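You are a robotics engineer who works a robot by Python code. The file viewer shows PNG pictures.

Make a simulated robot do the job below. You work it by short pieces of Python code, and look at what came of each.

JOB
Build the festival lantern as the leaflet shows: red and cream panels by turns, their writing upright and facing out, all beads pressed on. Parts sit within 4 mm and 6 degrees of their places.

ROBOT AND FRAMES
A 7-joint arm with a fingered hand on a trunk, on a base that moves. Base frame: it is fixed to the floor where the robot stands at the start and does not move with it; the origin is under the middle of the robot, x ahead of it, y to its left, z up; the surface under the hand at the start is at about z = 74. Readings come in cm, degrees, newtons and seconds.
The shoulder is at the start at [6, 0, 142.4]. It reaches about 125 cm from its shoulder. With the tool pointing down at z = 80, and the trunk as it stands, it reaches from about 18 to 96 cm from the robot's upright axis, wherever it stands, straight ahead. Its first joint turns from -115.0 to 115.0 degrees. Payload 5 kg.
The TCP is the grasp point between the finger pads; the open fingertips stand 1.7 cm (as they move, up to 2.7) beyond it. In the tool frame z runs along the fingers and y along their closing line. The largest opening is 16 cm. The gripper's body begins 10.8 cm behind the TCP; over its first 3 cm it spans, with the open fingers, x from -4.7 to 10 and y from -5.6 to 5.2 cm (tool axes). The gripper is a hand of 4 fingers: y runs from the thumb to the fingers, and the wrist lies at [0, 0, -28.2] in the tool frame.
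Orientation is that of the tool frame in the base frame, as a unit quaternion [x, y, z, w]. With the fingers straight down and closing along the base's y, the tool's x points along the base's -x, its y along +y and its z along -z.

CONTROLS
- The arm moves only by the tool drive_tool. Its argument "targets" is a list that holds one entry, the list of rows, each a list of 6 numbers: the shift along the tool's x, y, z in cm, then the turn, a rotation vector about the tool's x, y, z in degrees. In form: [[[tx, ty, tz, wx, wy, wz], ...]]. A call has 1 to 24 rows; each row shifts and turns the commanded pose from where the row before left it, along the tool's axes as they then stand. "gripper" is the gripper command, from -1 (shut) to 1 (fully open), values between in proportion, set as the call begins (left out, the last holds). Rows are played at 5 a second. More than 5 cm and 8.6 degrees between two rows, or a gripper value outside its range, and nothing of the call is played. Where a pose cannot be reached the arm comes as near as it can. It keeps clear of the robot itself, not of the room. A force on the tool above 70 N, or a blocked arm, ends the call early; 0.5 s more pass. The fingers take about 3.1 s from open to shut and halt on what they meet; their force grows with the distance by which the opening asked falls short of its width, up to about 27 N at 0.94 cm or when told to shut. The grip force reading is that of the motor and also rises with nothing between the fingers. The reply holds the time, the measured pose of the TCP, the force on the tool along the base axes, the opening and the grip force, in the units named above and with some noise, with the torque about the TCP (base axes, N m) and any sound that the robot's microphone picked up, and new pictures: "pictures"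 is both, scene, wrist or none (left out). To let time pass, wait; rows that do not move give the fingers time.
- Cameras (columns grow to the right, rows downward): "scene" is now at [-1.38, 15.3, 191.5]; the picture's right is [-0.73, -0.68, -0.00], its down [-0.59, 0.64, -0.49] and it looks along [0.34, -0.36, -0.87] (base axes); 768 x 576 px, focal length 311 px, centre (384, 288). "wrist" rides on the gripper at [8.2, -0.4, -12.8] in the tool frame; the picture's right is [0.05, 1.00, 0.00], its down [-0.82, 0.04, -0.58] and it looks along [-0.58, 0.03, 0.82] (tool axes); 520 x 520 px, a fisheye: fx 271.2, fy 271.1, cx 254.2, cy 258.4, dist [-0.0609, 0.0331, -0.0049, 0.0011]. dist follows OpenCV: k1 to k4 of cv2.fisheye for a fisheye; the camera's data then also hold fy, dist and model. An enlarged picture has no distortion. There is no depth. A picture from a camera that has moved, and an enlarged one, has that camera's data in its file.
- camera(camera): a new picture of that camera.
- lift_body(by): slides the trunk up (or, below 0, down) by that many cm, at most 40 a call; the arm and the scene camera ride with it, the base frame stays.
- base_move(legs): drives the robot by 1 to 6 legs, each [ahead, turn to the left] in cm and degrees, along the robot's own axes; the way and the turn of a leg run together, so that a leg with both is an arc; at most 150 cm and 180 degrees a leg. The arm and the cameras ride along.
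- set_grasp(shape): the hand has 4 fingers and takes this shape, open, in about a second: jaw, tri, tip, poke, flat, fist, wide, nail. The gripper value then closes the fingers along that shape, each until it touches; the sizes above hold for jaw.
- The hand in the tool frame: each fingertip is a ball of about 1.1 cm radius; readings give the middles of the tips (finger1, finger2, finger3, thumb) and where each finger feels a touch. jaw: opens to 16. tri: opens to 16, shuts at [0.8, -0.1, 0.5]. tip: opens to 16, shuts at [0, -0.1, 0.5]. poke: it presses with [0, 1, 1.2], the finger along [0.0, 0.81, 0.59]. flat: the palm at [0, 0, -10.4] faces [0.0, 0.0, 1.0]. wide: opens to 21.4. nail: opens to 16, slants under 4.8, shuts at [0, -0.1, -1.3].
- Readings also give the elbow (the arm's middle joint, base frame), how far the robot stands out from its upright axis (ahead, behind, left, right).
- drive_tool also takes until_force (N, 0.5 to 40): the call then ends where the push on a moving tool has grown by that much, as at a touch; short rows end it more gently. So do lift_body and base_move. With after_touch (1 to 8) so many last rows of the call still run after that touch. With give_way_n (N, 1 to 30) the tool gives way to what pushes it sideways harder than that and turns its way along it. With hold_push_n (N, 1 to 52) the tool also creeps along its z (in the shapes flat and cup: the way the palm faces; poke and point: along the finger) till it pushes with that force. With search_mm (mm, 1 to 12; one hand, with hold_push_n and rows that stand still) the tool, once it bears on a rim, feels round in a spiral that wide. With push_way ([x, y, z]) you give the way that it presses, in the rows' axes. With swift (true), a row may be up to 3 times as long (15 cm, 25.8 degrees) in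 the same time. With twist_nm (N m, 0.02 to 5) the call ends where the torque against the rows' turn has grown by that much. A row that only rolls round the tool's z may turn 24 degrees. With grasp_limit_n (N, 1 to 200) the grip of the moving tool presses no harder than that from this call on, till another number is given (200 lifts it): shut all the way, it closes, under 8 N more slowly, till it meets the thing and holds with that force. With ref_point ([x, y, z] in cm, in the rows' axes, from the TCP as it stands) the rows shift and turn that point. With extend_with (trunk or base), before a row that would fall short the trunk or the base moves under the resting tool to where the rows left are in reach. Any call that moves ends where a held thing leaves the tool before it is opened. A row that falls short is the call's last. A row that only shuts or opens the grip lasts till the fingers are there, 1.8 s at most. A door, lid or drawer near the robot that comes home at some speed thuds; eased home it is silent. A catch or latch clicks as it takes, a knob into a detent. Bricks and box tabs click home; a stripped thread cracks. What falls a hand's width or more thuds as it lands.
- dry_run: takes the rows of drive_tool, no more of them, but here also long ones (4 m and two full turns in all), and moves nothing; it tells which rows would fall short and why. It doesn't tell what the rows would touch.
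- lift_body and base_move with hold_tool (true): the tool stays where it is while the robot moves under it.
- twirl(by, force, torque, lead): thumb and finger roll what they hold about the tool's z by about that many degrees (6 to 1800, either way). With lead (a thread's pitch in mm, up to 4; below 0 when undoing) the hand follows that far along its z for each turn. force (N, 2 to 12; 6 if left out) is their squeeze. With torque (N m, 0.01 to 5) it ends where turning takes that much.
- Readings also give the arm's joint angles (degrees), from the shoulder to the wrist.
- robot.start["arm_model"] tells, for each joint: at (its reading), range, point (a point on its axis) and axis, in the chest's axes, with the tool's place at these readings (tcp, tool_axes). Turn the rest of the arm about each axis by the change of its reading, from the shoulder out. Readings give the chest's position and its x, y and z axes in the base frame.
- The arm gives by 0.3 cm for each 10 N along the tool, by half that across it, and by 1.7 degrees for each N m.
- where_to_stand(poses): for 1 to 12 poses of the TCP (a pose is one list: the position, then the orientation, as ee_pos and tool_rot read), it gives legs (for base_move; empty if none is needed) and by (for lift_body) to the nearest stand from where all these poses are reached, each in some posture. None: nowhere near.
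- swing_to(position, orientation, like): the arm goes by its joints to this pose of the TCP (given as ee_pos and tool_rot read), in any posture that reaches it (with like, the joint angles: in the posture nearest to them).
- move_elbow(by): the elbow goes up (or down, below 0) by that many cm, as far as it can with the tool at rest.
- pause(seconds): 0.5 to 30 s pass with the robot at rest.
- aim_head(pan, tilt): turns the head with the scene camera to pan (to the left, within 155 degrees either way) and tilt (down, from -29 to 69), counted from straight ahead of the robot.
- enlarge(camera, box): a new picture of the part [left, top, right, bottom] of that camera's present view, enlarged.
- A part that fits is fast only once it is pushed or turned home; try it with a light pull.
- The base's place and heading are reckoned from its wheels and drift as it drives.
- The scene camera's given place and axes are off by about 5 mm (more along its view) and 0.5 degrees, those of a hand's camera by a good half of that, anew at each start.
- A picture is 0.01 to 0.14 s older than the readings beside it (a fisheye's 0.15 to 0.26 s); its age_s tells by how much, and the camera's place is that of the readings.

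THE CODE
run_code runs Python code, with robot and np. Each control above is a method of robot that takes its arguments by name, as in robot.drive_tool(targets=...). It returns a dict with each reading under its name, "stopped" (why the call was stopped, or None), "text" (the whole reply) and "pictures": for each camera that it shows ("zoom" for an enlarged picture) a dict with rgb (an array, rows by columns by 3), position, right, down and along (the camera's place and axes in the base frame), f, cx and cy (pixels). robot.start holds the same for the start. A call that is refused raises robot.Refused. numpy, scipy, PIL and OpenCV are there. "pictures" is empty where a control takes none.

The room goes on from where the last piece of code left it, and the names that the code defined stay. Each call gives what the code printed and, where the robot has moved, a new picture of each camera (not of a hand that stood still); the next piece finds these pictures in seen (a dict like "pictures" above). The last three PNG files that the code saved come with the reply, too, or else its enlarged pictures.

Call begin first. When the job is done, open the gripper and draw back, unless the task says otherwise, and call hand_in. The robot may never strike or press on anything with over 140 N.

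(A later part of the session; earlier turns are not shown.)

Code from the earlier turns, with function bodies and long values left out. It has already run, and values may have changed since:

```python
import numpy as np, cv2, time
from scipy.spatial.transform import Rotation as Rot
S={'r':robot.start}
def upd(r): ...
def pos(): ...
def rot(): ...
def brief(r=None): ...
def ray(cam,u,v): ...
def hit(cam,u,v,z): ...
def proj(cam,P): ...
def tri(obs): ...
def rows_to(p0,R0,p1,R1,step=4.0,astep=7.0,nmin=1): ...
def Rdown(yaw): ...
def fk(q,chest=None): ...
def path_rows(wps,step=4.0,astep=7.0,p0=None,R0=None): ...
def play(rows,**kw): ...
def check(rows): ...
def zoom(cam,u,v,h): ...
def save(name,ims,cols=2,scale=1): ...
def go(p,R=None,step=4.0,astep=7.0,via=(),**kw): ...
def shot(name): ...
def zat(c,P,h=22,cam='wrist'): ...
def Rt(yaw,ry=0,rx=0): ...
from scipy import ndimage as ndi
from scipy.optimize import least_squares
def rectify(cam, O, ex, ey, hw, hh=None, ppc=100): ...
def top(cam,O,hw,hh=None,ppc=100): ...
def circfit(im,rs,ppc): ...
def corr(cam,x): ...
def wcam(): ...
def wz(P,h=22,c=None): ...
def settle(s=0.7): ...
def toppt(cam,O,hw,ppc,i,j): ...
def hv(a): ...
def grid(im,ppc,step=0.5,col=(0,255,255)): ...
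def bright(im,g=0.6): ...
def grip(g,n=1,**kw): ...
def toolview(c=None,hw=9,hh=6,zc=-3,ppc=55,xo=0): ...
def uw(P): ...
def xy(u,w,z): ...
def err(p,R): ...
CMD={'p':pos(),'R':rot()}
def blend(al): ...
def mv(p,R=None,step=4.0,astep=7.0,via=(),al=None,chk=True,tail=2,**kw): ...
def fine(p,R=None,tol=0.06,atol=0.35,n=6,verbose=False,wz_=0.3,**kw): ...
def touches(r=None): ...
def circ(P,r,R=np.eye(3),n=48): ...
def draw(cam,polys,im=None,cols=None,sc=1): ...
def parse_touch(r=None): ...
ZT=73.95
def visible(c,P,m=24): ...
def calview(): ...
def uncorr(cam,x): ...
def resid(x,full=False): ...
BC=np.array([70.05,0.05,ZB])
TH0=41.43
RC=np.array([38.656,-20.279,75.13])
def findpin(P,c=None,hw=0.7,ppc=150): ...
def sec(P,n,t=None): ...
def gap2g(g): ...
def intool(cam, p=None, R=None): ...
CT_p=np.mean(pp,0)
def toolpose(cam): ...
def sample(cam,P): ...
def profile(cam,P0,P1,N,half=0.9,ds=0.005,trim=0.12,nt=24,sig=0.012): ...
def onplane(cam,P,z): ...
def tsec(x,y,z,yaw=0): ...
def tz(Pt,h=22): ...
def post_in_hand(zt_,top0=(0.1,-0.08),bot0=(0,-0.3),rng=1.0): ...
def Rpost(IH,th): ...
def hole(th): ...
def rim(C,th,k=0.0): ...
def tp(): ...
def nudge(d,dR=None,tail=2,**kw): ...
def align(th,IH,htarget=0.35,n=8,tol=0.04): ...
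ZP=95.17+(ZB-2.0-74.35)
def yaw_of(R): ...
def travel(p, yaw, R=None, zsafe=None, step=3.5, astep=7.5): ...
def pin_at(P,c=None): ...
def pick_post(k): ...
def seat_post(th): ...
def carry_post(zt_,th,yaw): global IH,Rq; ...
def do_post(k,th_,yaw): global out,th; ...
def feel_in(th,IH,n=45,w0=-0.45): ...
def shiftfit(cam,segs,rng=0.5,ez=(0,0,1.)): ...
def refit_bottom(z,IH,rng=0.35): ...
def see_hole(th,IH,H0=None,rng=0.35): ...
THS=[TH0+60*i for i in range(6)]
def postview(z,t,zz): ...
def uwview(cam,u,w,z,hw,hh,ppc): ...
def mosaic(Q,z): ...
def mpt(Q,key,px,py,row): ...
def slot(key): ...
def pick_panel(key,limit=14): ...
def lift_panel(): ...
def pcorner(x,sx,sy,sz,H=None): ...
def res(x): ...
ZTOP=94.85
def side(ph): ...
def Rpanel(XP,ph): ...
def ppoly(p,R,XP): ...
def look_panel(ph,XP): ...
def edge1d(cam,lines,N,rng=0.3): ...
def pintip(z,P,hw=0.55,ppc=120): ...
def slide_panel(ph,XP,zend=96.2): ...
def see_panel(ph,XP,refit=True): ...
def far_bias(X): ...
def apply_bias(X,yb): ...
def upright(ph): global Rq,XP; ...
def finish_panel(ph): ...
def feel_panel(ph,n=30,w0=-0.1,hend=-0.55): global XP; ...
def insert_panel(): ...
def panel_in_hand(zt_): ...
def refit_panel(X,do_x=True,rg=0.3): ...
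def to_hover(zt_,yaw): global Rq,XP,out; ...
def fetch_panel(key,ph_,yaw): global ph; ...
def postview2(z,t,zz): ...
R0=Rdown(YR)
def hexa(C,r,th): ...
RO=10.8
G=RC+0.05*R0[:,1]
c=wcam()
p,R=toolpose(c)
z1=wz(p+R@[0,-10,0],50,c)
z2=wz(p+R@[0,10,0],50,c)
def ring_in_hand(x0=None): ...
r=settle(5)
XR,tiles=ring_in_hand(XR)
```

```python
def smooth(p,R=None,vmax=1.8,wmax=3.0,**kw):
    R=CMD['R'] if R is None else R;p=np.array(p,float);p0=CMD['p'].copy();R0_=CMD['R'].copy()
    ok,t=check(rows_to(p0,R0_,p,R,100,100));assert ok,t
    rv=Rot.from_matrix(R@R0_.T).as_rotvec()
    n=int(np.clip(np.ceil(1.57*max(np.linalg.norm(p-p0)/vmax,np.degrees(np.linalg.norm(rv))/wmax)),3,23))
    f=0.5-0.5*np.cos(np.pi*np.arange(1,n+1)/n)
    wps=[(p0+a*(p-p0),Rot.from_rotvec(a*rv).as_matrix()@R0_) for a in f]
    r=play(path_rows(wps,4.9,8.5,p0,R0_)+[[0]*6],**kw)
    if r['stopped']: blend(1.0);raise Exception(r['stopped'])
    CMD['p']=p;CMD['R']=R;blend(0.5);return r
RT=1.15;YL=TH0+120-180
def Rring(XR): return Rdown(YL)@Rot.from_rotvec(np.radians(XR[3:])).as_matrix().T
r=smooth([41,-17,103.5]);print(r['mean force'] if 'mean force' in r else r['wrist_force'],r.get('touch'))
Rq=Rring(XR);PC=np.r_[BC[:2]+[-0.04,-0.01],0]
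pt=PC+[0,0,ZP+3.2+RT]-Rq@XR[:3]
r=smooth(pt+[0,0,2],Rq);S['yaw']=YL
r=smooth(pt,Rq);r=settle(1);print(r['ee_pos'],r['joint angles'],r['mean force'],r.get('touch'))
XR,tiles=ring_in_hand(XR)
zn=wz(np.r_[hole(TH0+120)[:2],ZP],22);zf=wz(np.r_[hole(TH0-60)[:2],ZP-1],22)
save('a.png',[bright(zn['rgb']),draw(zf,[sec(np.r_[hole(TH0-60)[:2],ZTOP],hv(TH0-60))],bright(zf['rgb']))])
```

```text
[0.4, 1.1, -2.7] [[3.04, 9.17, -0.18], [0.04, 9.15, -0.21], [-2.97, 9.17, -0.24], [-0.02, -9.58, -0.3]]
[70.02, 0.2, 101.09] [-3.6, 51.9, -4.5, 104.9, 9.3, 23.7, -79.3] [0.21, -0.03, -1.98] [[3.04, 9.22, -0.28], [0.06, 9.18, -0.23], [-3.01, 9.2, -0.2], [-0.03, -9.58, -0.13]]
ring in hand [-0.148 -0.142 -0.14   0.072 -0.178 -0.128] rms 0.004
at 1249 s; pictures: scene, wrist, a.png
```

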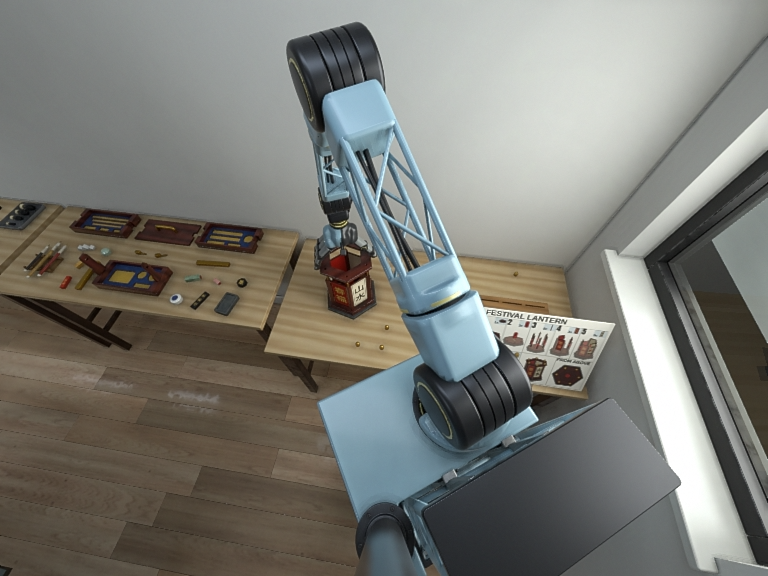

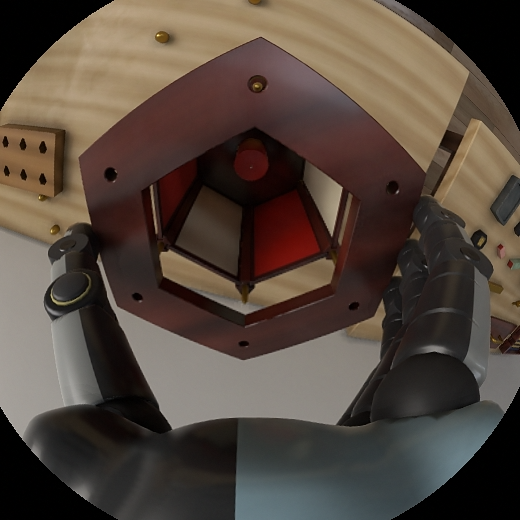

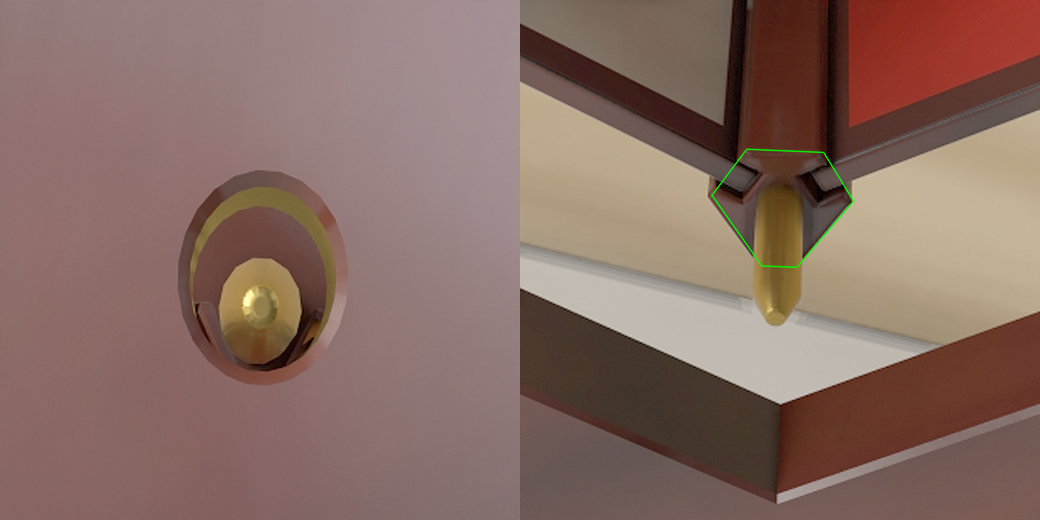

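```python
def see_ring(XR,far_ok=True):
    tn=TH0+120;tf=TH0-60;n=hv(tn+90)
    Pn=np.r_[hole(tn)[:2],ZP];Pf=np.r_[hole(tf)[:2],ZP]
    zn=wz(Pn,22);p,R=toolpose(zn);Rr=R@Rot.from_rotvec(np.radians(XR[3:])).as_matrix();C=p+R@XR[:3]
    Hn=C+Rr@[8.49,0,RT];Hf=C+Rr@[-8.49,0,RT];Ht=C+Rr@[8.49,0,0]
    im=top(zn,Ht,0.7,ppc=100);s,a,b,r=circfit(im,[0.455],100);dh=np.array([(a+.5)/100-0.7,-((b+.5)/100-0.7),0]);Hn=Hn+dh;Hf=Hf+dh
    tip=pintip(zn,np.r_[Hn[:2],ZP],hw=0.4)
    en=(tip-Hn)*[1,1,0];h=Hn[2]-ZP;ims=[draw(zn,[circ(Ht+dh,0.455),circ(tip,0.1)],bright(zn['rgb']))[110:410,110:410]]
    ef=None
    if far_ok:
        zf=wz(Pf-[0,0,1],22);F=Pf+((tip-Pn)@n)*n
        y=edge1d(zf,[(F+s*0.3*n-[0,0,1.9],F+s*0.3*n-[0,0,1.0],'any') for s in (-1,1)],n,0.35);F=F+y*n
        ef=(F-Hf)@n;ims.append(draw(zf,[np.array([F+s*0.3*n-[0,0,1.9],F+s*0.3*n-[0,0,1.0]]) for s in (-1,1)],bright(zf['rgb']))[110:410,110:410])
    return dict(ex=en@hv(tn)+0.03,eyn=en@n,eyf=ef,h=h,a=hv(tn),n=n,ims=ims,dh=dh,tilt=np.degrees(Rr[:2,2]))
out=[]
for i in range(8):
    m=see_ring(XR);print('ex %.2f eyn %.2f eyf %.2f h %.2f'%(m['ex'],m['eyn'],m['eyf'],m['h']),m['dh'][:2],m['tilt'],S['r']['mean force'])
    if i==0: out+=m['ims']
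    ne=max(abs(m['ex']),abs(m['eyn']),abs(m['eyf']))
    if ne<0.08 and m['h']<1.2: break
    dR=Rot.from_rotvec([0,0,0.7*(m['eyn']-m['eyf'])/17]).as_matrix()
    nudge(0.7*(m['ex']*m['a']+(m['eyn']+m['eyf'])/2*m['n'])+[0,0,np.clip(0.9-m['h'],-0.8,0.2)],dR,step=0.3);settle(0.6)
save('a.png',out+m['ims'],cols=4)
```

```text
ex 0.13 eyn 0.06 eyf 0.07 h 3.22 [-0.005  0.005] [0.048 0.079] [0.21, -0.03, -1.98]
ex 0.01 eyn -0.12 eyf -0.11 h 2.18 [-0.005  0.005] [0.107 0.183] [0.01, 0.07, -2.31]
ex 0.00 eyn 0.15 eyf 0.15 h 1.67 [-0.005  0.005] [0.024 0.074] [0.08, -0.08, -2.11]
ex -0.01 eyn 0.07 eyf 0.05 h 0.80 [-0.005  0.005] [-0.016  0.024] [0.04, 0.21, -2.27]
at 1254 s; pictures: scene, wrist, a.png
```

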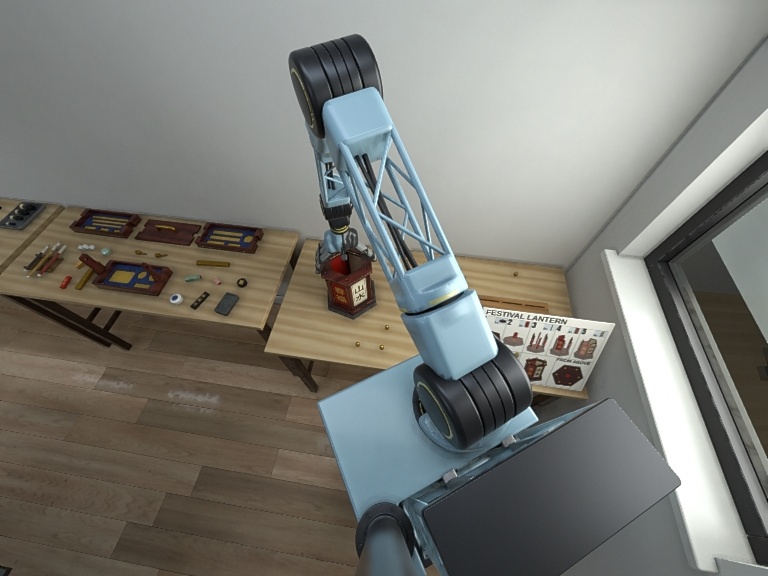

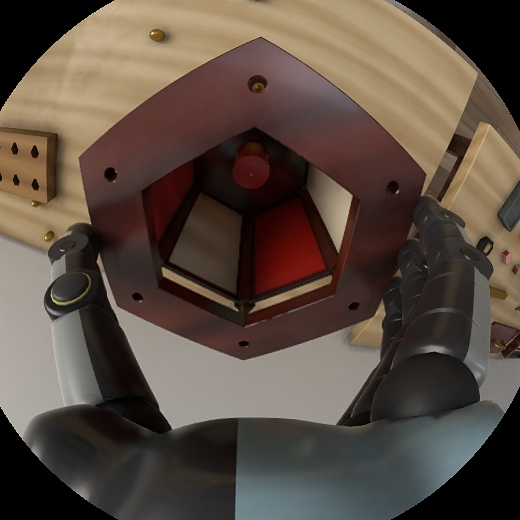

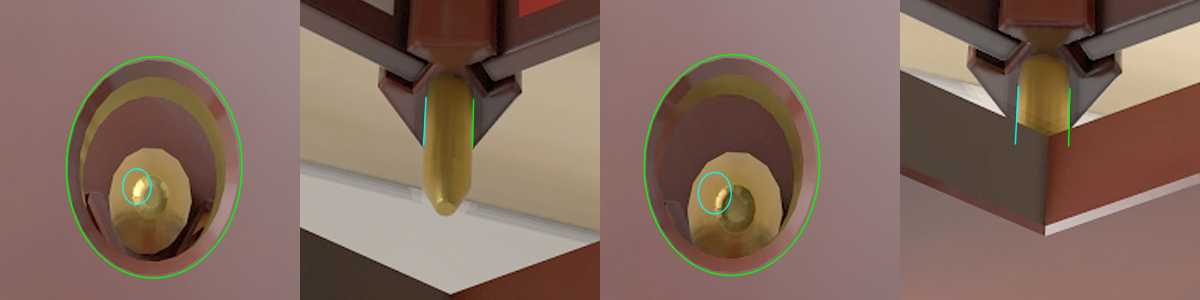

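```python
_old=pintip
def pintip(z,P,hw=0.55,ppc=120):
    O=np.array(P,float)-[0,0,0.55];hw=0.7;im=top(z,O,hw,ppc=ppc)
    y=im.astype(np.float32);y=cv2.GaussianBlur(np.log(y[...,1]+10)-np.log(y[...,2]+10),(0,0),2)
    k=np.zeros((2*int(.45*ppc)+1,)*2,np.float32);c=k.shape[0]//2;Y,X=np.mgrid[:k.shape[0],:k.shape[1]];rr=np.hypot(X-c,Y-c)/ppc
    k[(rr<0.29)&(rr>0.2)]=1;k[(rr>0.3)&(rr<0.36)]=-1;k[k>0]/=(k>0).sum();k[k<0]/=(k<0).sum()
    s=cv2.filter2D(y,-1,k);Y,X=np.mgrid[:s.shape[0],:s.shape[1]];s[np.hypot(X-hw*ppc,Y-hw*ppc)>0.35*ppc]=-9
    j,i=np.unravel_index(s.argmax(),s.shape)
    return np.array(P,float)+[(i+.5)/ppc-hw,-((j+.5)/ppc-hw),0]
out=[];w0=-2.2
for i in range(16):
    m=see_ring(XR,far_ok=(i==0 or m['h']>0.5));Fz=S['r']['mean force'][2]-w0;out.append(m['ims'][0])
    ef=m['eyf'] if m['eyf'] is not None else m['eyn']
    print('ex %.2f eyn %.2f eyf %.2f h %.2f Fz %.1f'%(m['ex'],m['eyn'],ef,m['h'],Fz),S['r']['wrist_torque'])
    ne=max(abs(m['ex']),abs(m['eyn']),abs(ef))
    if m['h']<-0.8 or Fz>1.5: break
    k=0.6 if m['h']>-0.3 else 0.3
    dR=Rot.from_rotvec([0,0,k*(m['eyn']-ef)/17]).as_matrix()
    nudge(k*(m['ex']*m['a']+(m['eyn']+ef)/2*m['n'])+[0,0,-0.25 if ne<0.13 or m['h']<-0.3 else 0],dR,step=0.3);settle(0.6)
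save('a.png',out[:1]+out[-3:],cols=4)
```

```text
ex -0.06 eyn -0.06 eyf 0.05 h 0.80 Fz -0.1 [0.05, 0.0, 0.03]
ex 0.02 eyn -0.07 eyf -0.11 h 0.41 Fz 0.2 [-0.04, -0.01, 0.0]
ex -0.01 eyn -0.04 eyf -0.04 h 0.21 Fz 0.2 [0.01, 0.0, 0.0]
ex 0.01 eyn -0.01 eyf -0.01 h -0.07 Fz -0.1 [0.03, 0.0, 0.02]
ex 0.02 eyn 0.01 eyf 0.01 h -0.29 Fz 0.3 [-0.02, 0.02, 0.01]
ex -0.05 eyn 0.03 eyf 0.03 h -0.59 Fz 0.3 [-0.01, -0.03, 0.01]
ex 0.22 eyn 0.02 eyf 0.02 h -0.73 Fz 0.2 [0.01, -0.02, 0.0]
ex -0.05 eyn 0.03 eyf 0.03 h -1.01 Fz 0.1 [0.04, -0.02, -0.01]
at 1263 s; pictures: scene, wrist, a.png
```

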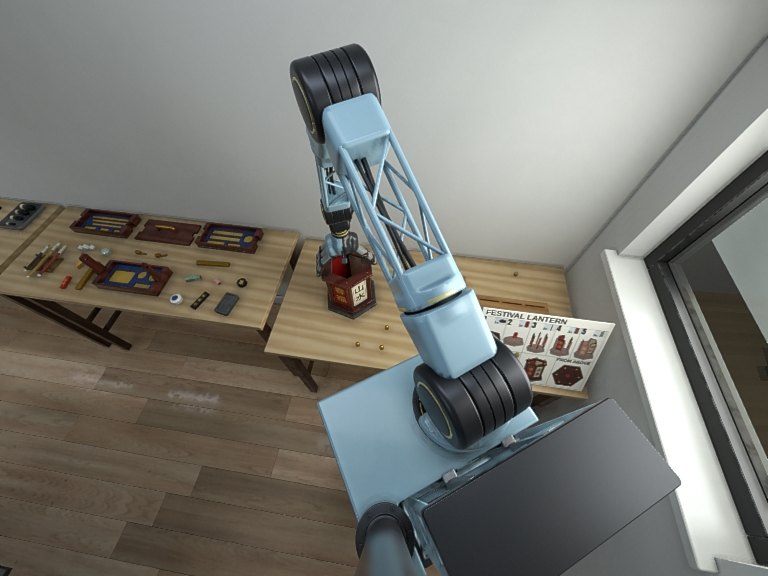

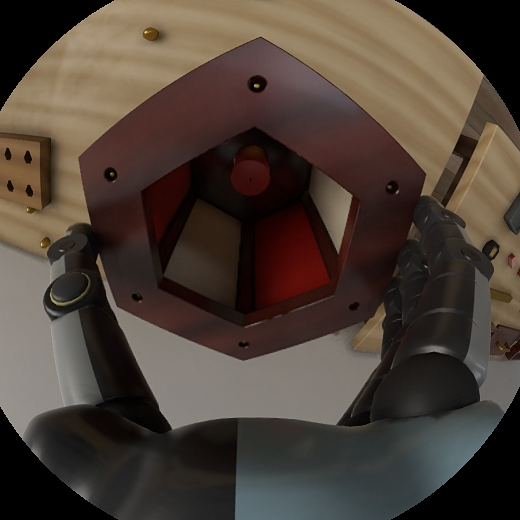

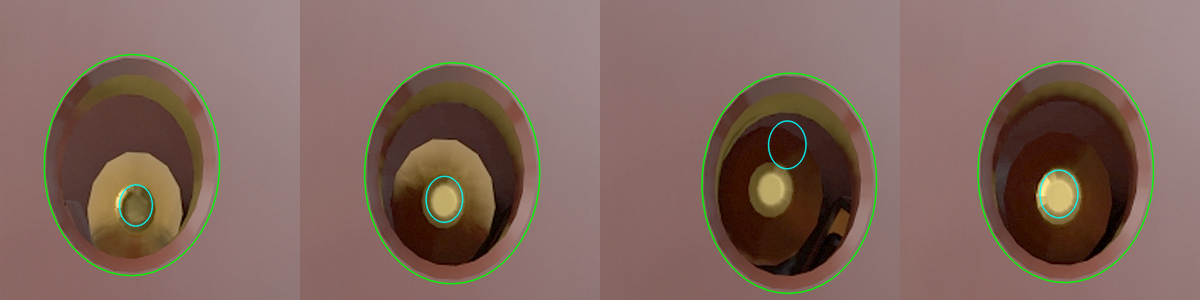

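```python
r=nudge([0,0,-1.7],step=0.12,until_force=5);r=settle();print(r['ee_pos'],r['mean force'],r['wrist_torque'],touches())
p,R=tp();print('ring underside at',(p+R@(XR[:3]+[0,0,RT]))[2])
if r['mean force'][2]>-0.8:
    r=grip(1.0,3);r=settle();brief();print(r.get('touch'))
    nudge([0,0,8],step=1)
    mv([76,-2,110],Rdown(-20));settle(1)
    cA=wcam();TA=[wz(np.r_[hole(t)[:2],96],20,cA) for t in THS]
    sc=robot.camera(camera='scene')['pictures']['scene']
    u,v=proj(sc,BC+[0,0,11])[0];zs=zoom('scene',u,v,48)
    save('a.png',[postview2(z,t,96.0) for z,t in zip(TA,THS)],cols=6);save('b.png',[bright(zs['rgb'],0.8)])
```

```text
STOPPED stopped in row 14: the force on the tool changed by as much as was asked; the commanded pose now lies on the row's line, as far along as the tool got
[70.05, 0.24, 95.83] [0.21, 0.19, -1.19] [-0.01, 0.01, -0.01] ['touch: [[3.01, 9.13, -0.18], [-0.01, 9.22, -0.21], [-3.0, 9.21, -0.19], [0.0, -9.6, -0.25]]']
ring underside at 94.79428577797201
at 1267 s; pictures: scene, wrist
```

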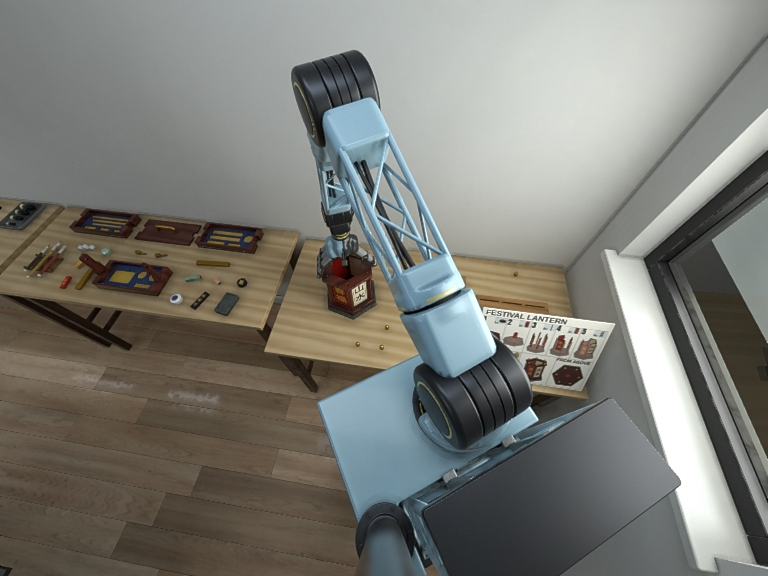

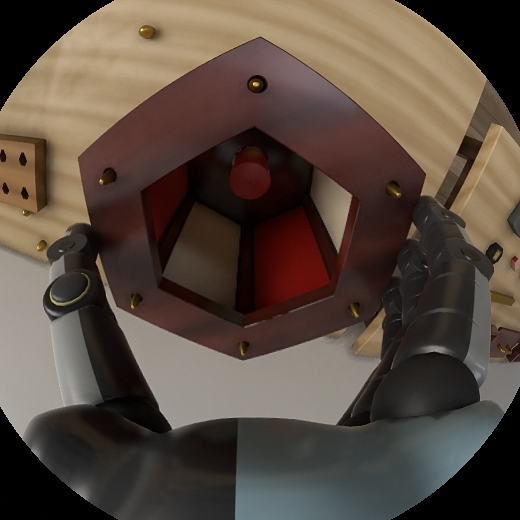

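```python
nudge([0,0,-0.12]);r=settle();print(r['ee_pos'],r['mean force'],r['wrist_torque'])
r=grip(1.0,3);r=settle();brief();print(r.get('touch'))
nudge([0,0,8],step=1)
mv([76,-2,110],Rdown(-20));settle(1)
cA=wcam();TA=[wz(np.r_[hole(t)[:2],96],20,cA) for t in THS]
sc=robot.camera(camera='scene')['pictures']['scene']
u,v=proj(sc,BC+[0,0,11])[0];zs=zoom('scene',u,v,48)
save('a.png',[postview2(z,t,96.0) for z,t in zip(TA,THS)],cols=6);save('b.png',[bright(zs['rgb'],0.8)])
```

```text
[69.88, 0.2, 95.72] [0.06, 0.15, 2.63] [0.0, -0.02, 0.0]
t 1271.8 pos [69.9, 0.22, 95.73] rot [0.165, 0.986, 0.001, -0.001] F [-0.1, 0.0, 0.1] T [0.0, -0.02, -0.01] gap 21.37 gf 0.0 stop None
None
at 1276 s; pictures: scene, wrist, a.png, b.png
```

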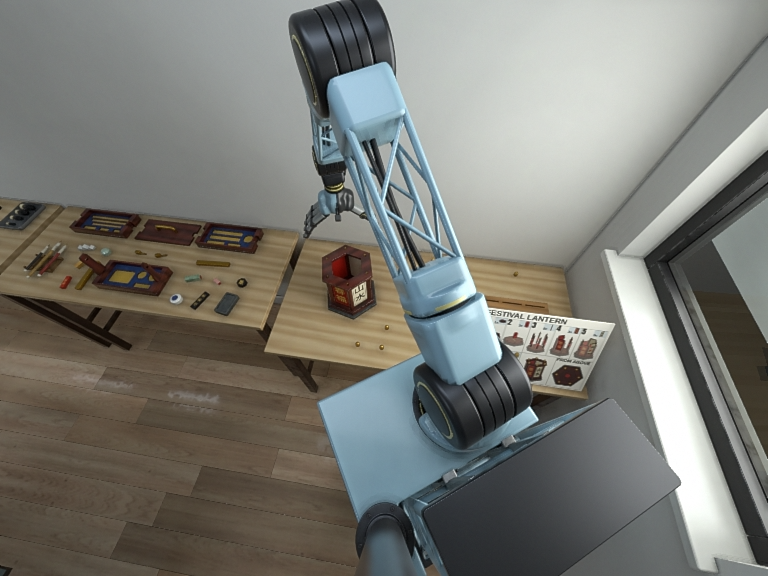

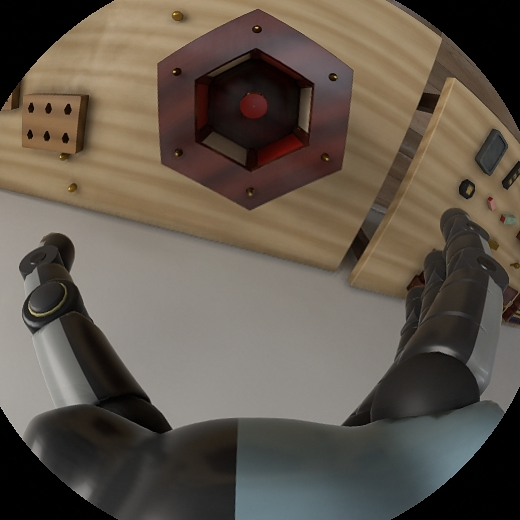

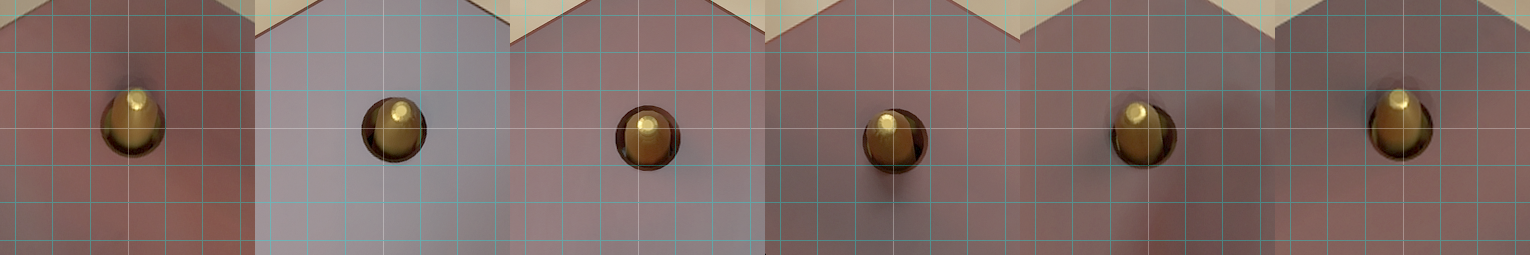

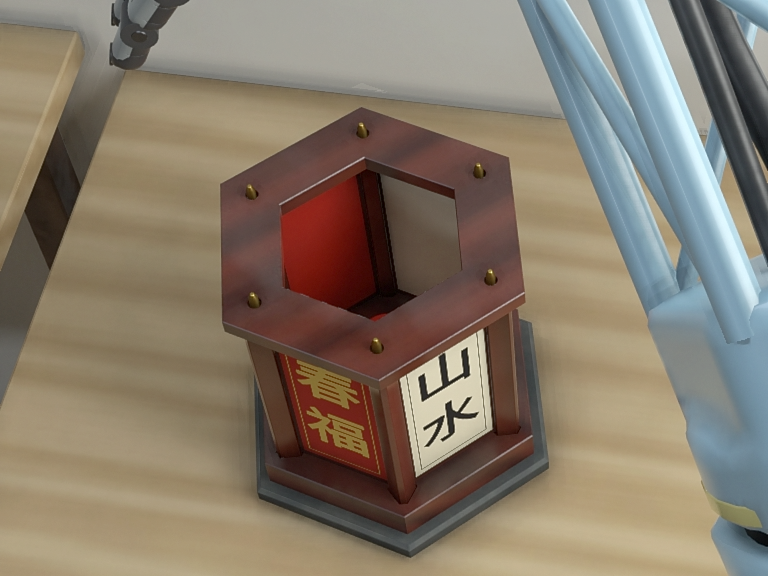

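```python
ZR=95.95
mv([55,-8,108],Rdown(-33));S['yaw']=-33
upd(robot.set_grasp(shape='tip'));grip(gap2g(3.4))
BEAD={'b1':[42.2,-1.3],'b2':[47.45,6.8],'b3':[49.2,-6.9],'b4':[63.2,-40.1],'b5':[70.9,-41.8],'b6':[47.9,-71.9]}
Rb=Rdown(-123);b=np.r_[BEAD['b3'],75]
travel([b[0]-4,b[1]-6,84],-123,zsafe=104);settle()
c=wcam();za=wz(b,12,c)
mv([b[0]-2,b[1]-2.5,79],Rb,step=2);mv([b[0],b[1],79],Rb,step=2);settle()
zb=wz(b,16);print(S['r']['joint angles'])
def vview(z,P,hw=1.6,ppc=130):
    d=np.array(P)-z['position'];d/=np.linalg.norm(d);ex=np.cross(d,[0,0,1.]);ex/=np.linalg.norm(ex);ey=np.cross(d,ex)
    return grid(bright(rectify(z,P,ex,ey,hw,ppc=ppc),0.8),ppc,0.25),np.degrees(np.arccos(-d[2]))
(i1,a1),(i2,a2)=vview(za,b),vview(zb,b);print(a1,a2)
sc=robot.camera(camera='scene')['pictures']['scene']
save('a.png',[i1,i2])
```

```text
[25.9, 74.8, 15.9, 119.7, 48.5, -20.9, -35.0]
1.5198897131411666 26.005599494568227
at 1292 s; pictures: scene, wrist, a.png
```

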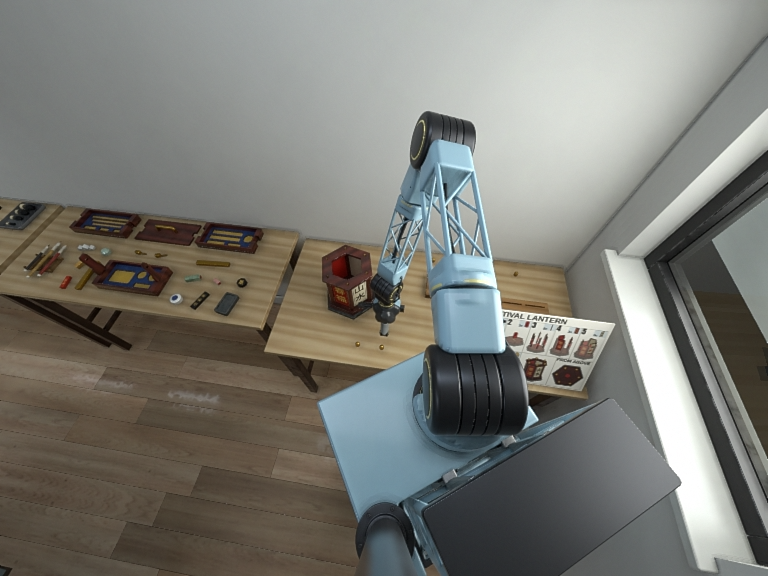

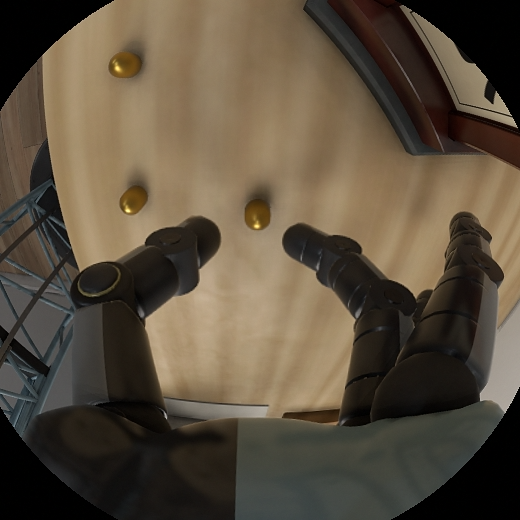

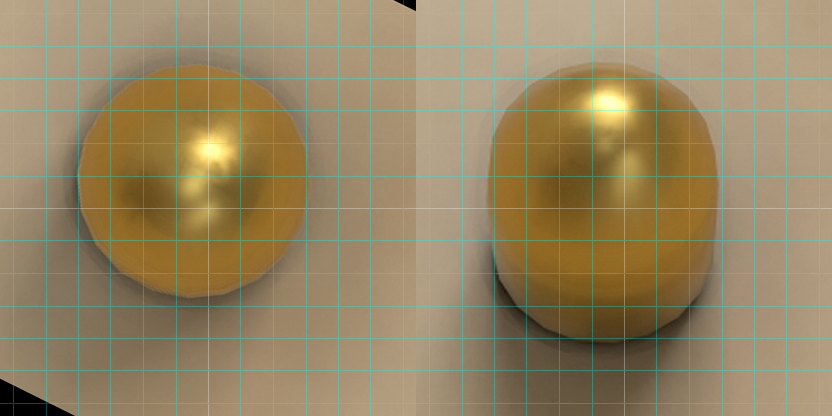

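```python
BR=0.885
def bead_hull(cam,B,ax=(0,0,1.),z0=None):
    ax=np.array(ax,float);e1=np.cross(ax,[0,1,0.]);e1/=np.linalg.norm(e1);e2=np.cross(ax,e1);t=np.linspace(0,2*np.pi,24,endpoint=False)
    pts=np.concatenate([np.array(B)+h*ax+r*(np.cos(t)[:,None]*e1+np.sin(t)[:,None]*e2) for r,h in ((BR-0.04,0),(BR,0.05),(BR,1.2),(0.72,1.55),(0.3,1.85))])
    z0=B[2]+ax[2] if z0 is None else z0
    Q=np.array([onplane(cam,P,z0) for P in pts]);idx=cv2.convexHull(Q[:,:2].astype(np.float32),returnPoints=False).ravel()
    H=Q[idx];return np.vstack([H,H[:1]])
def fit_bead(cam,B,ax=(0,0,1.),rng=0.6,keep=None):
    B=np.array(B,float)
    for rg in (rng,0.1):
        H=bead_hull(cam,B,ax);C=H[:-1].mean(0)
        segs=[(H[i],H[i+1],C,'any') for i in range(len(H)-1) if np.linalg.norm(H[i]-H[i+1])>0.08 and (keep is None or keep((H[i]+H[i+1])/2-C))]
        d,s=shiftfit(cam,segs,rg);B=B+d
    return B,draw(cam,[bead_hull(cam,B,ax)],bright(cam['rgb'],0.8))
Ba,ia=fit_bead(za,[b[0],b[1],ZT]);Bb,ib=fit_bead(zb,[b[0],b[1],ZT]);print(Ba,Bb)
pc,_=tp();off=(pc-pos())*[1,1,0];print(off)
G=Bb-0.7*off;G[2]=76.6
mv(G,Rb,step=0.7,until_force=2.5);fine(G,Rb,tol=0.08)
r=nudge([0,0,-1.2],step=0.1,until_force=2);print(r['ee_pos'],r.get('touch'))
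zc=wz(np.r_[Bb[:2],75],30)
save('a.png',[ia,ib,bright(zc['rgb'],0.8)],cols=3,scale=0.7)
```

```text
[49.3   -7.105 73.95 ] [49.255 -7.14  73.95 ]
[0.056 0.142 0.   ]
STOPPED stopped in row 10: the force on the tool changed by as much as was asked; the commanded pose now lies on the row's line, as far along as the tool got
[49.08, -7.16, 75.91] [None, None, None, [-0.03, -3.29, 1.84]]
at 1299 s; pictures: scene, wrist, a.png
```

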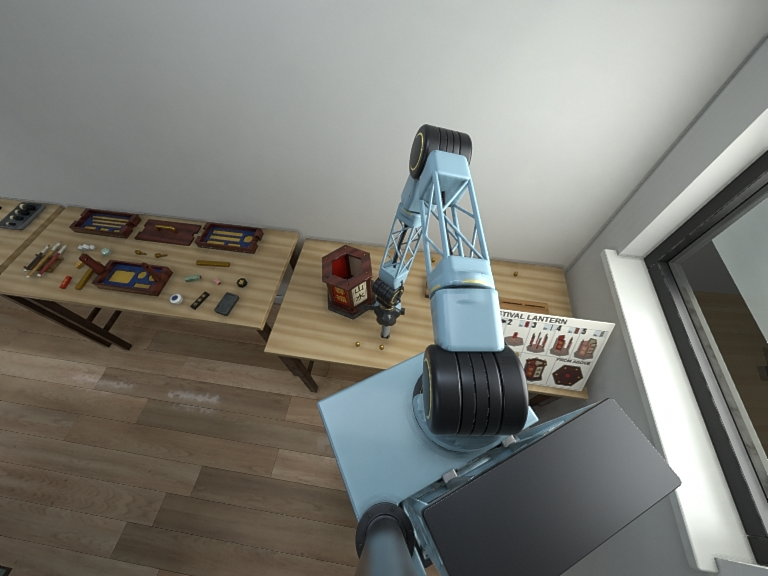

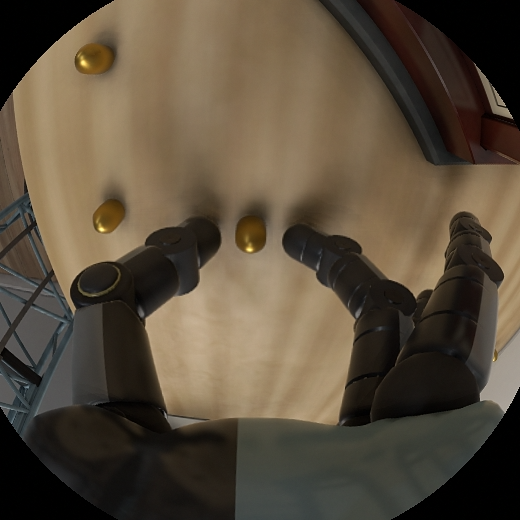

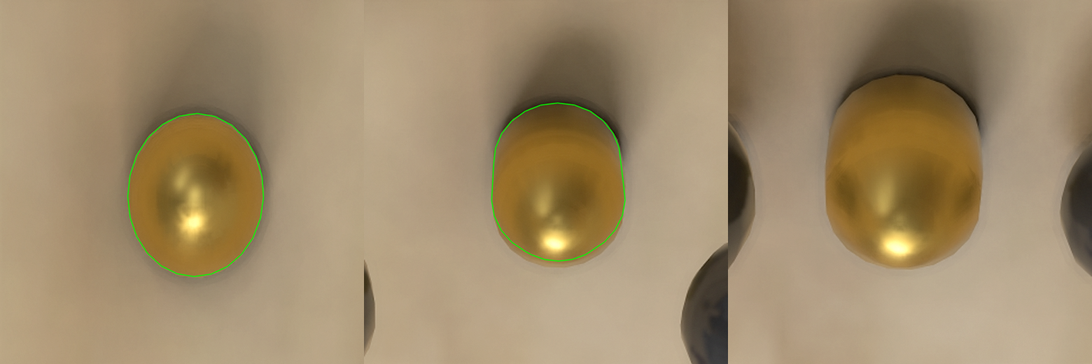

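```python
def bead_hull(cam,B,ax=(0,0,1.),z0=None):
    ax=np.array(ax,float);e1=np.cross(ax,[0,1,0.]);e1/=np.linalg.norm(e1);e2=np.cross(ax,e1);t=np.linspace(0,2*np.pi,24,endpoint=False)
    pts=np.concatenate([np.array(B)+h*ax+r*(np.cos(t)[:,None]*e1+np.sin(t)[:,None]*e2) for r,h in ((BR-0.04,0),(BR,0.05),(BR,1.35),(0.72,1.72),(0.3,2.05))])
    z0=B[2]+ax[2] if z0 is None else z0
    Q=np.array([onplane(cam,P,z0) for P in pts]);idx=cv2.convexHull(Q[:,:2].astype(np.float32),returnPoints=False).ravel()
    H=Q[idx];return np.vstack([H,H[:1]])
t0=tz([0,0,1],26);B0,i0=fit_bead(t0,[0,0,1.9],(0,0,-1.));print('before',B0)
r=grip(-1,3,grasp_limit_n=8);r=settle();print(r['ee_pos'],r['finger_gap'],r['fingertips'],r.get('touch'),r['mean force'],r['grip_force'])
t1=tz([0,0,1],26);B1_,i1=fit_bead(t1,[0,0,1.9],(0,0,-1.));print('gripped',B1_)
r=nudge([0,0,1.2],step=0.3);r=settle(1);print(r['ee_pos'],r['finger_gap'],r['fingertips'],r.get('touch'),r['mean force'],r['grip_force'])
t2=tz([0,0,1],26);B2_,i2=fit_bead(t2,[0,0,1.9],(0,0,-1.));print('lifted',B2_)
save('a.png',[i0,i1,i2],cols=3,scale=0.8)
```

```text
before [ 0.005 -0.04   1.9  ]
[49.08, -7.16, 75.9] 1.4 [[3.01, 9.56, 0.5], [0.06, 1.63, 0.62], [-3.09, 9.95, 0.31], [-0.02, -1.9, 0.34]] [None, [-0.12, 0.85, 0.6], None, [0.08, -1.04, 0.66]] [0.14, -0.14, 0.28] 8.1
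gripped [-0.03  -0.015  1.9  ]
[49.18, -7.2, 77.15] 1.39 [[3.01, 9.56, 0.5], [0.06, 1.63, 0.62], [-3.09, 9.95, 0.31], [-0.02, -1.9, 0.34]] [None, [-0.05, 0.82, 0.57], None, [0.11, -0.92, 0.56]] [0.11, 0.17, 0.0] 7.8
lifted [-0.03 -0.02  1.9 ]
at 1304 s; pictures: scene, wrist, a.png
```

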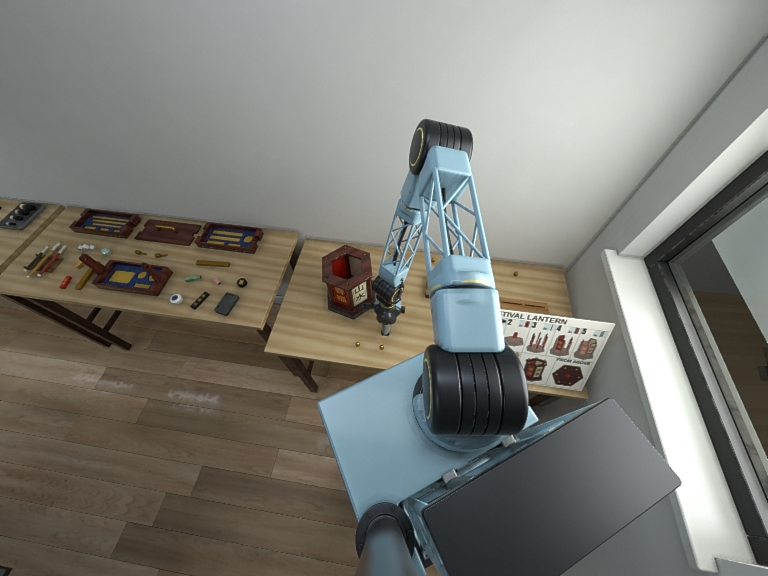

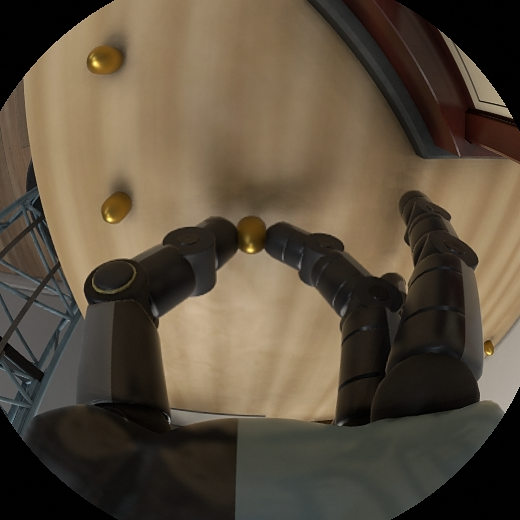

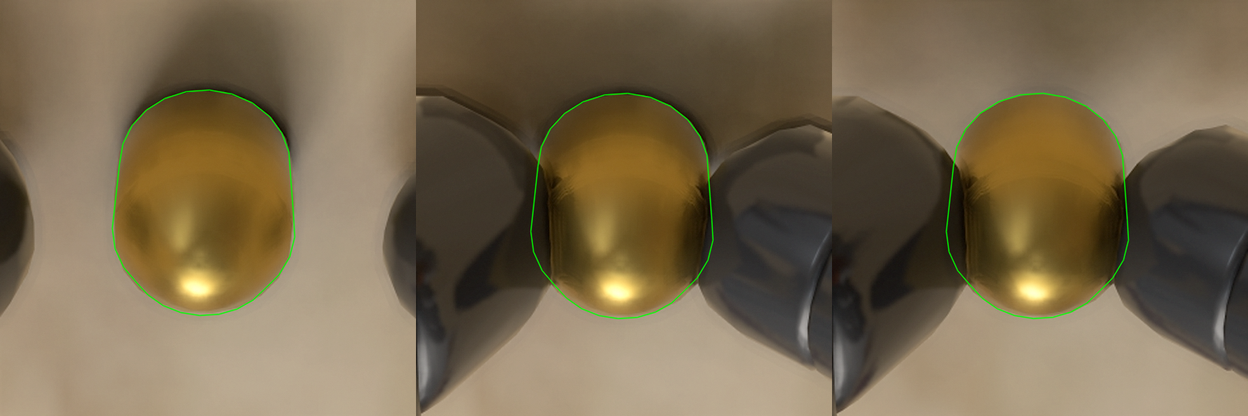

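```python
BH=B2_.copy()
RING=np.r_[BC[:2],ZR]
def see_bead(th,BH,check_pin=False):
    K=RING+RO*hv(th+60);K0=RING+RO*hv(th);K2=RING+RO*hv(th+120)
    z=wz(K+0.8*(RING-K)/RO,75)
    d,s=shiftfit(z,[(K,K+0.45*(K0-K),RING,'out'),(K,K+0.4*(K2-K),RING,'out')],0.4)
    H=RING+d+8.48*hv(th);p,R=toolpose(z);Bw=p+R@BH;e=(H-Bw)*[1,1,0];h=Bw[2]-ZR
    zz=wz(np.r_[H[:2],ZR+1.2],30)
    ims=[draw(z,[np.array([K0,K,K2])+d],bright(z['rgb'],0.8)),draw(zz,[circ(H,0.455),circ(np.r_[H[:2],ZP],0.1),bead_hull(zz,Bw,-R[:,2])],bright(zz['rgb'],0.8))]
    return dict(e=e,h=h,d=d,ims=ims,et=(R.T@e)[:2])
def bead_to(th,yaw):
    Rq=Rdown(yaw);pt=np.r_[hole(th)[:2],ZR+3.3]-Rq@BH
    nudge([0,0,4],step=1.5)
    travel(pt+[0,0,2],yaw,Rq,zsafe=104.5);mv(pt,Rq,step=1);fine(pt,Rq,tol=0.12);settle()
th=TH0+120;bead_to(th,th-90)
t2=tz([0,0,1],26);BH,i2=fit_bead(t2,BH,(0,0,-1.),rng=0.2);print(BH,S['r']['touch'])
m=see_bead(th,BH);print(m['et'],m['h'],m['d'])
save('a.png',m['ims'])
```

```text
[-0.025 -0.01   1.9  ] [None, [-0.16, 0.78, 0.64], None, [0.15, -0.97, 0.47]]
[-0.052  0.19 ] 3.33223522344349 [-0.1    0.055  0.   ]
at 1317 s; pictures: scene, wrist, a.png
```

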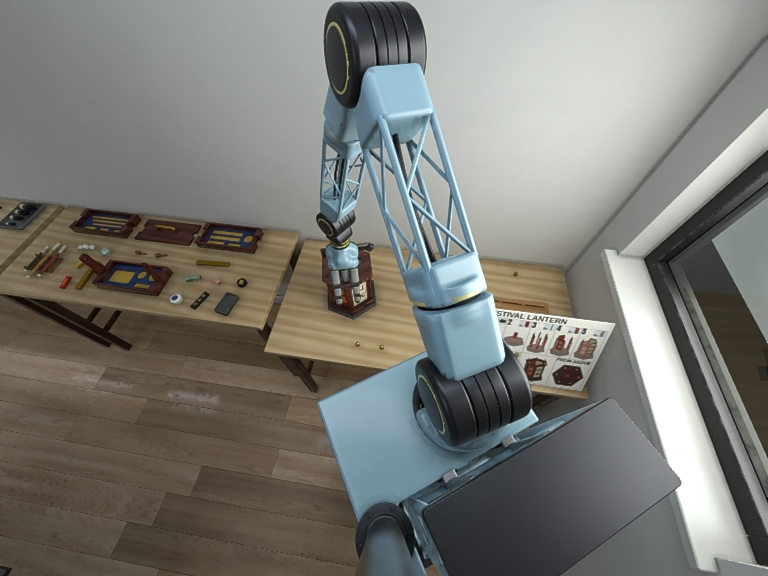

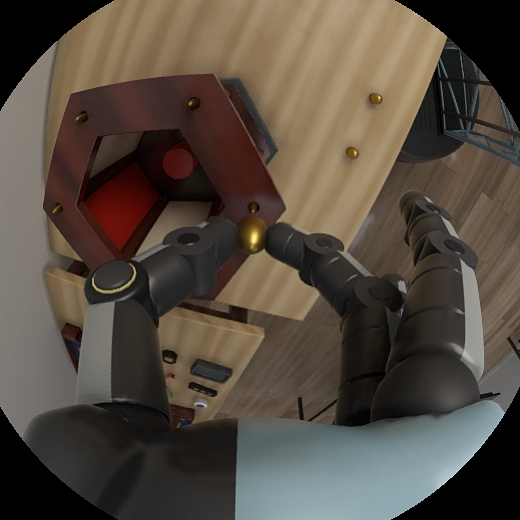

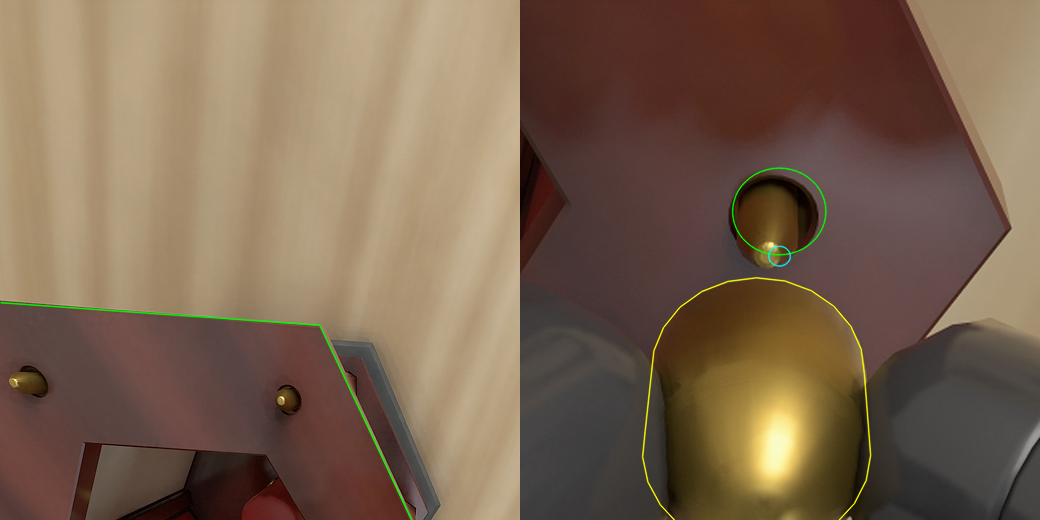

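```python
def pin_oblique(H):
    z=wz(np.r_[H[:2],ZP],22);p,R=toolpose(z);ex=R[:,0]*[1,1,0];ey=R[:,1]*[1,1,0];O=np.r_[H[:2],ZP]
    ppc=150;im=rectify(z,O,ey,-ex,0.7,0.7,ppc).astype(np.float32)
    y=cv2.GaussianBlur(np.log(im[...,1]+10)-np.log(im[...,2]+10),(0,0),1.5)
    m=ndi.binary_opening(ndi.binary_closing(y>0.2,iterations=4),iterations=3);lab,n=ndi.label(m)
    L=lab[int(0.55*ppc),int(0.7*ppc)]
    if L==0: L=np.bincount(lab[int(.3*ppc):int(.8*ppc)].ravel())[1:].argmax()+1
    jj,ii=np.nonzero(lab==L);jm=jj.max();sel=(jj>jm-0.3*ppc)&(jj<jm-0.05*ppc)
    a=ii[sel].mean();b=jm-0.14*ppc
    P=O+((a+.5)/ppc-0.7)*ey-((b+.5)/ppc-0.7)*ex
    return P,draw(z,[circ(P,0.1)],bright(z['rgb'],0.8))[130:390,130:390]
def bead_err(th,BH,off):
    m=see_bead(th,BH);m['e']=m['e']+off;return m
m=see_bead(th,BH);H=RING+m['d']+8.48*hv(th);P,ip=pin_oblique(H);OFF=(P-H)*[1,1,0];print('pin - tracked',OFF)
assert np.linalg.norm(OFF)<0.25
def bead_down(th,BH,OFF,n=20):
    log=[]
    for i in range(n):
        r=settle(0.6);Fz=r['mean force'][2];m=bead_err(th,BH,OFF);ne=np.linalg.norm(m['e']);h=m['h']
        log.append('%.2f/%.2f/%.1f'%(ne,h,Fz))
        if Fz>1.2 or h<0.5: break
        dz=-min(0.7,h-1.25) if h>1.45 else (-0.2 if ne<0.1 or h<0.8 else 0)
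        nudge(np.clip(0.65*m['e'],-0.15,0.15)*(1 if h>0.8 else 0.4)+[0,0,dz],tail=1)
    print('err/h/F:',' '.join(log));return m,Fz
m,Fz=bead_down(th,BH,OFF)
save('a.png',[ip,m['ims'][1]])
```

```text
pin - tracked [ 0.091 -0.034  0.   ]
err/h/F: 0.11/3.33/-0.1 0.13/2.64/-0.2 0.04/2.02/-0.1 0.07/1.10/-0.2 0.11/1.06/0.1 0.03/0.97/-0.3 0.06/0.93/-0.0 0.05/0.66/-0.2 0.07/0.42/0.2
at 1328 s; pictures: scene, wrist, a.png
```

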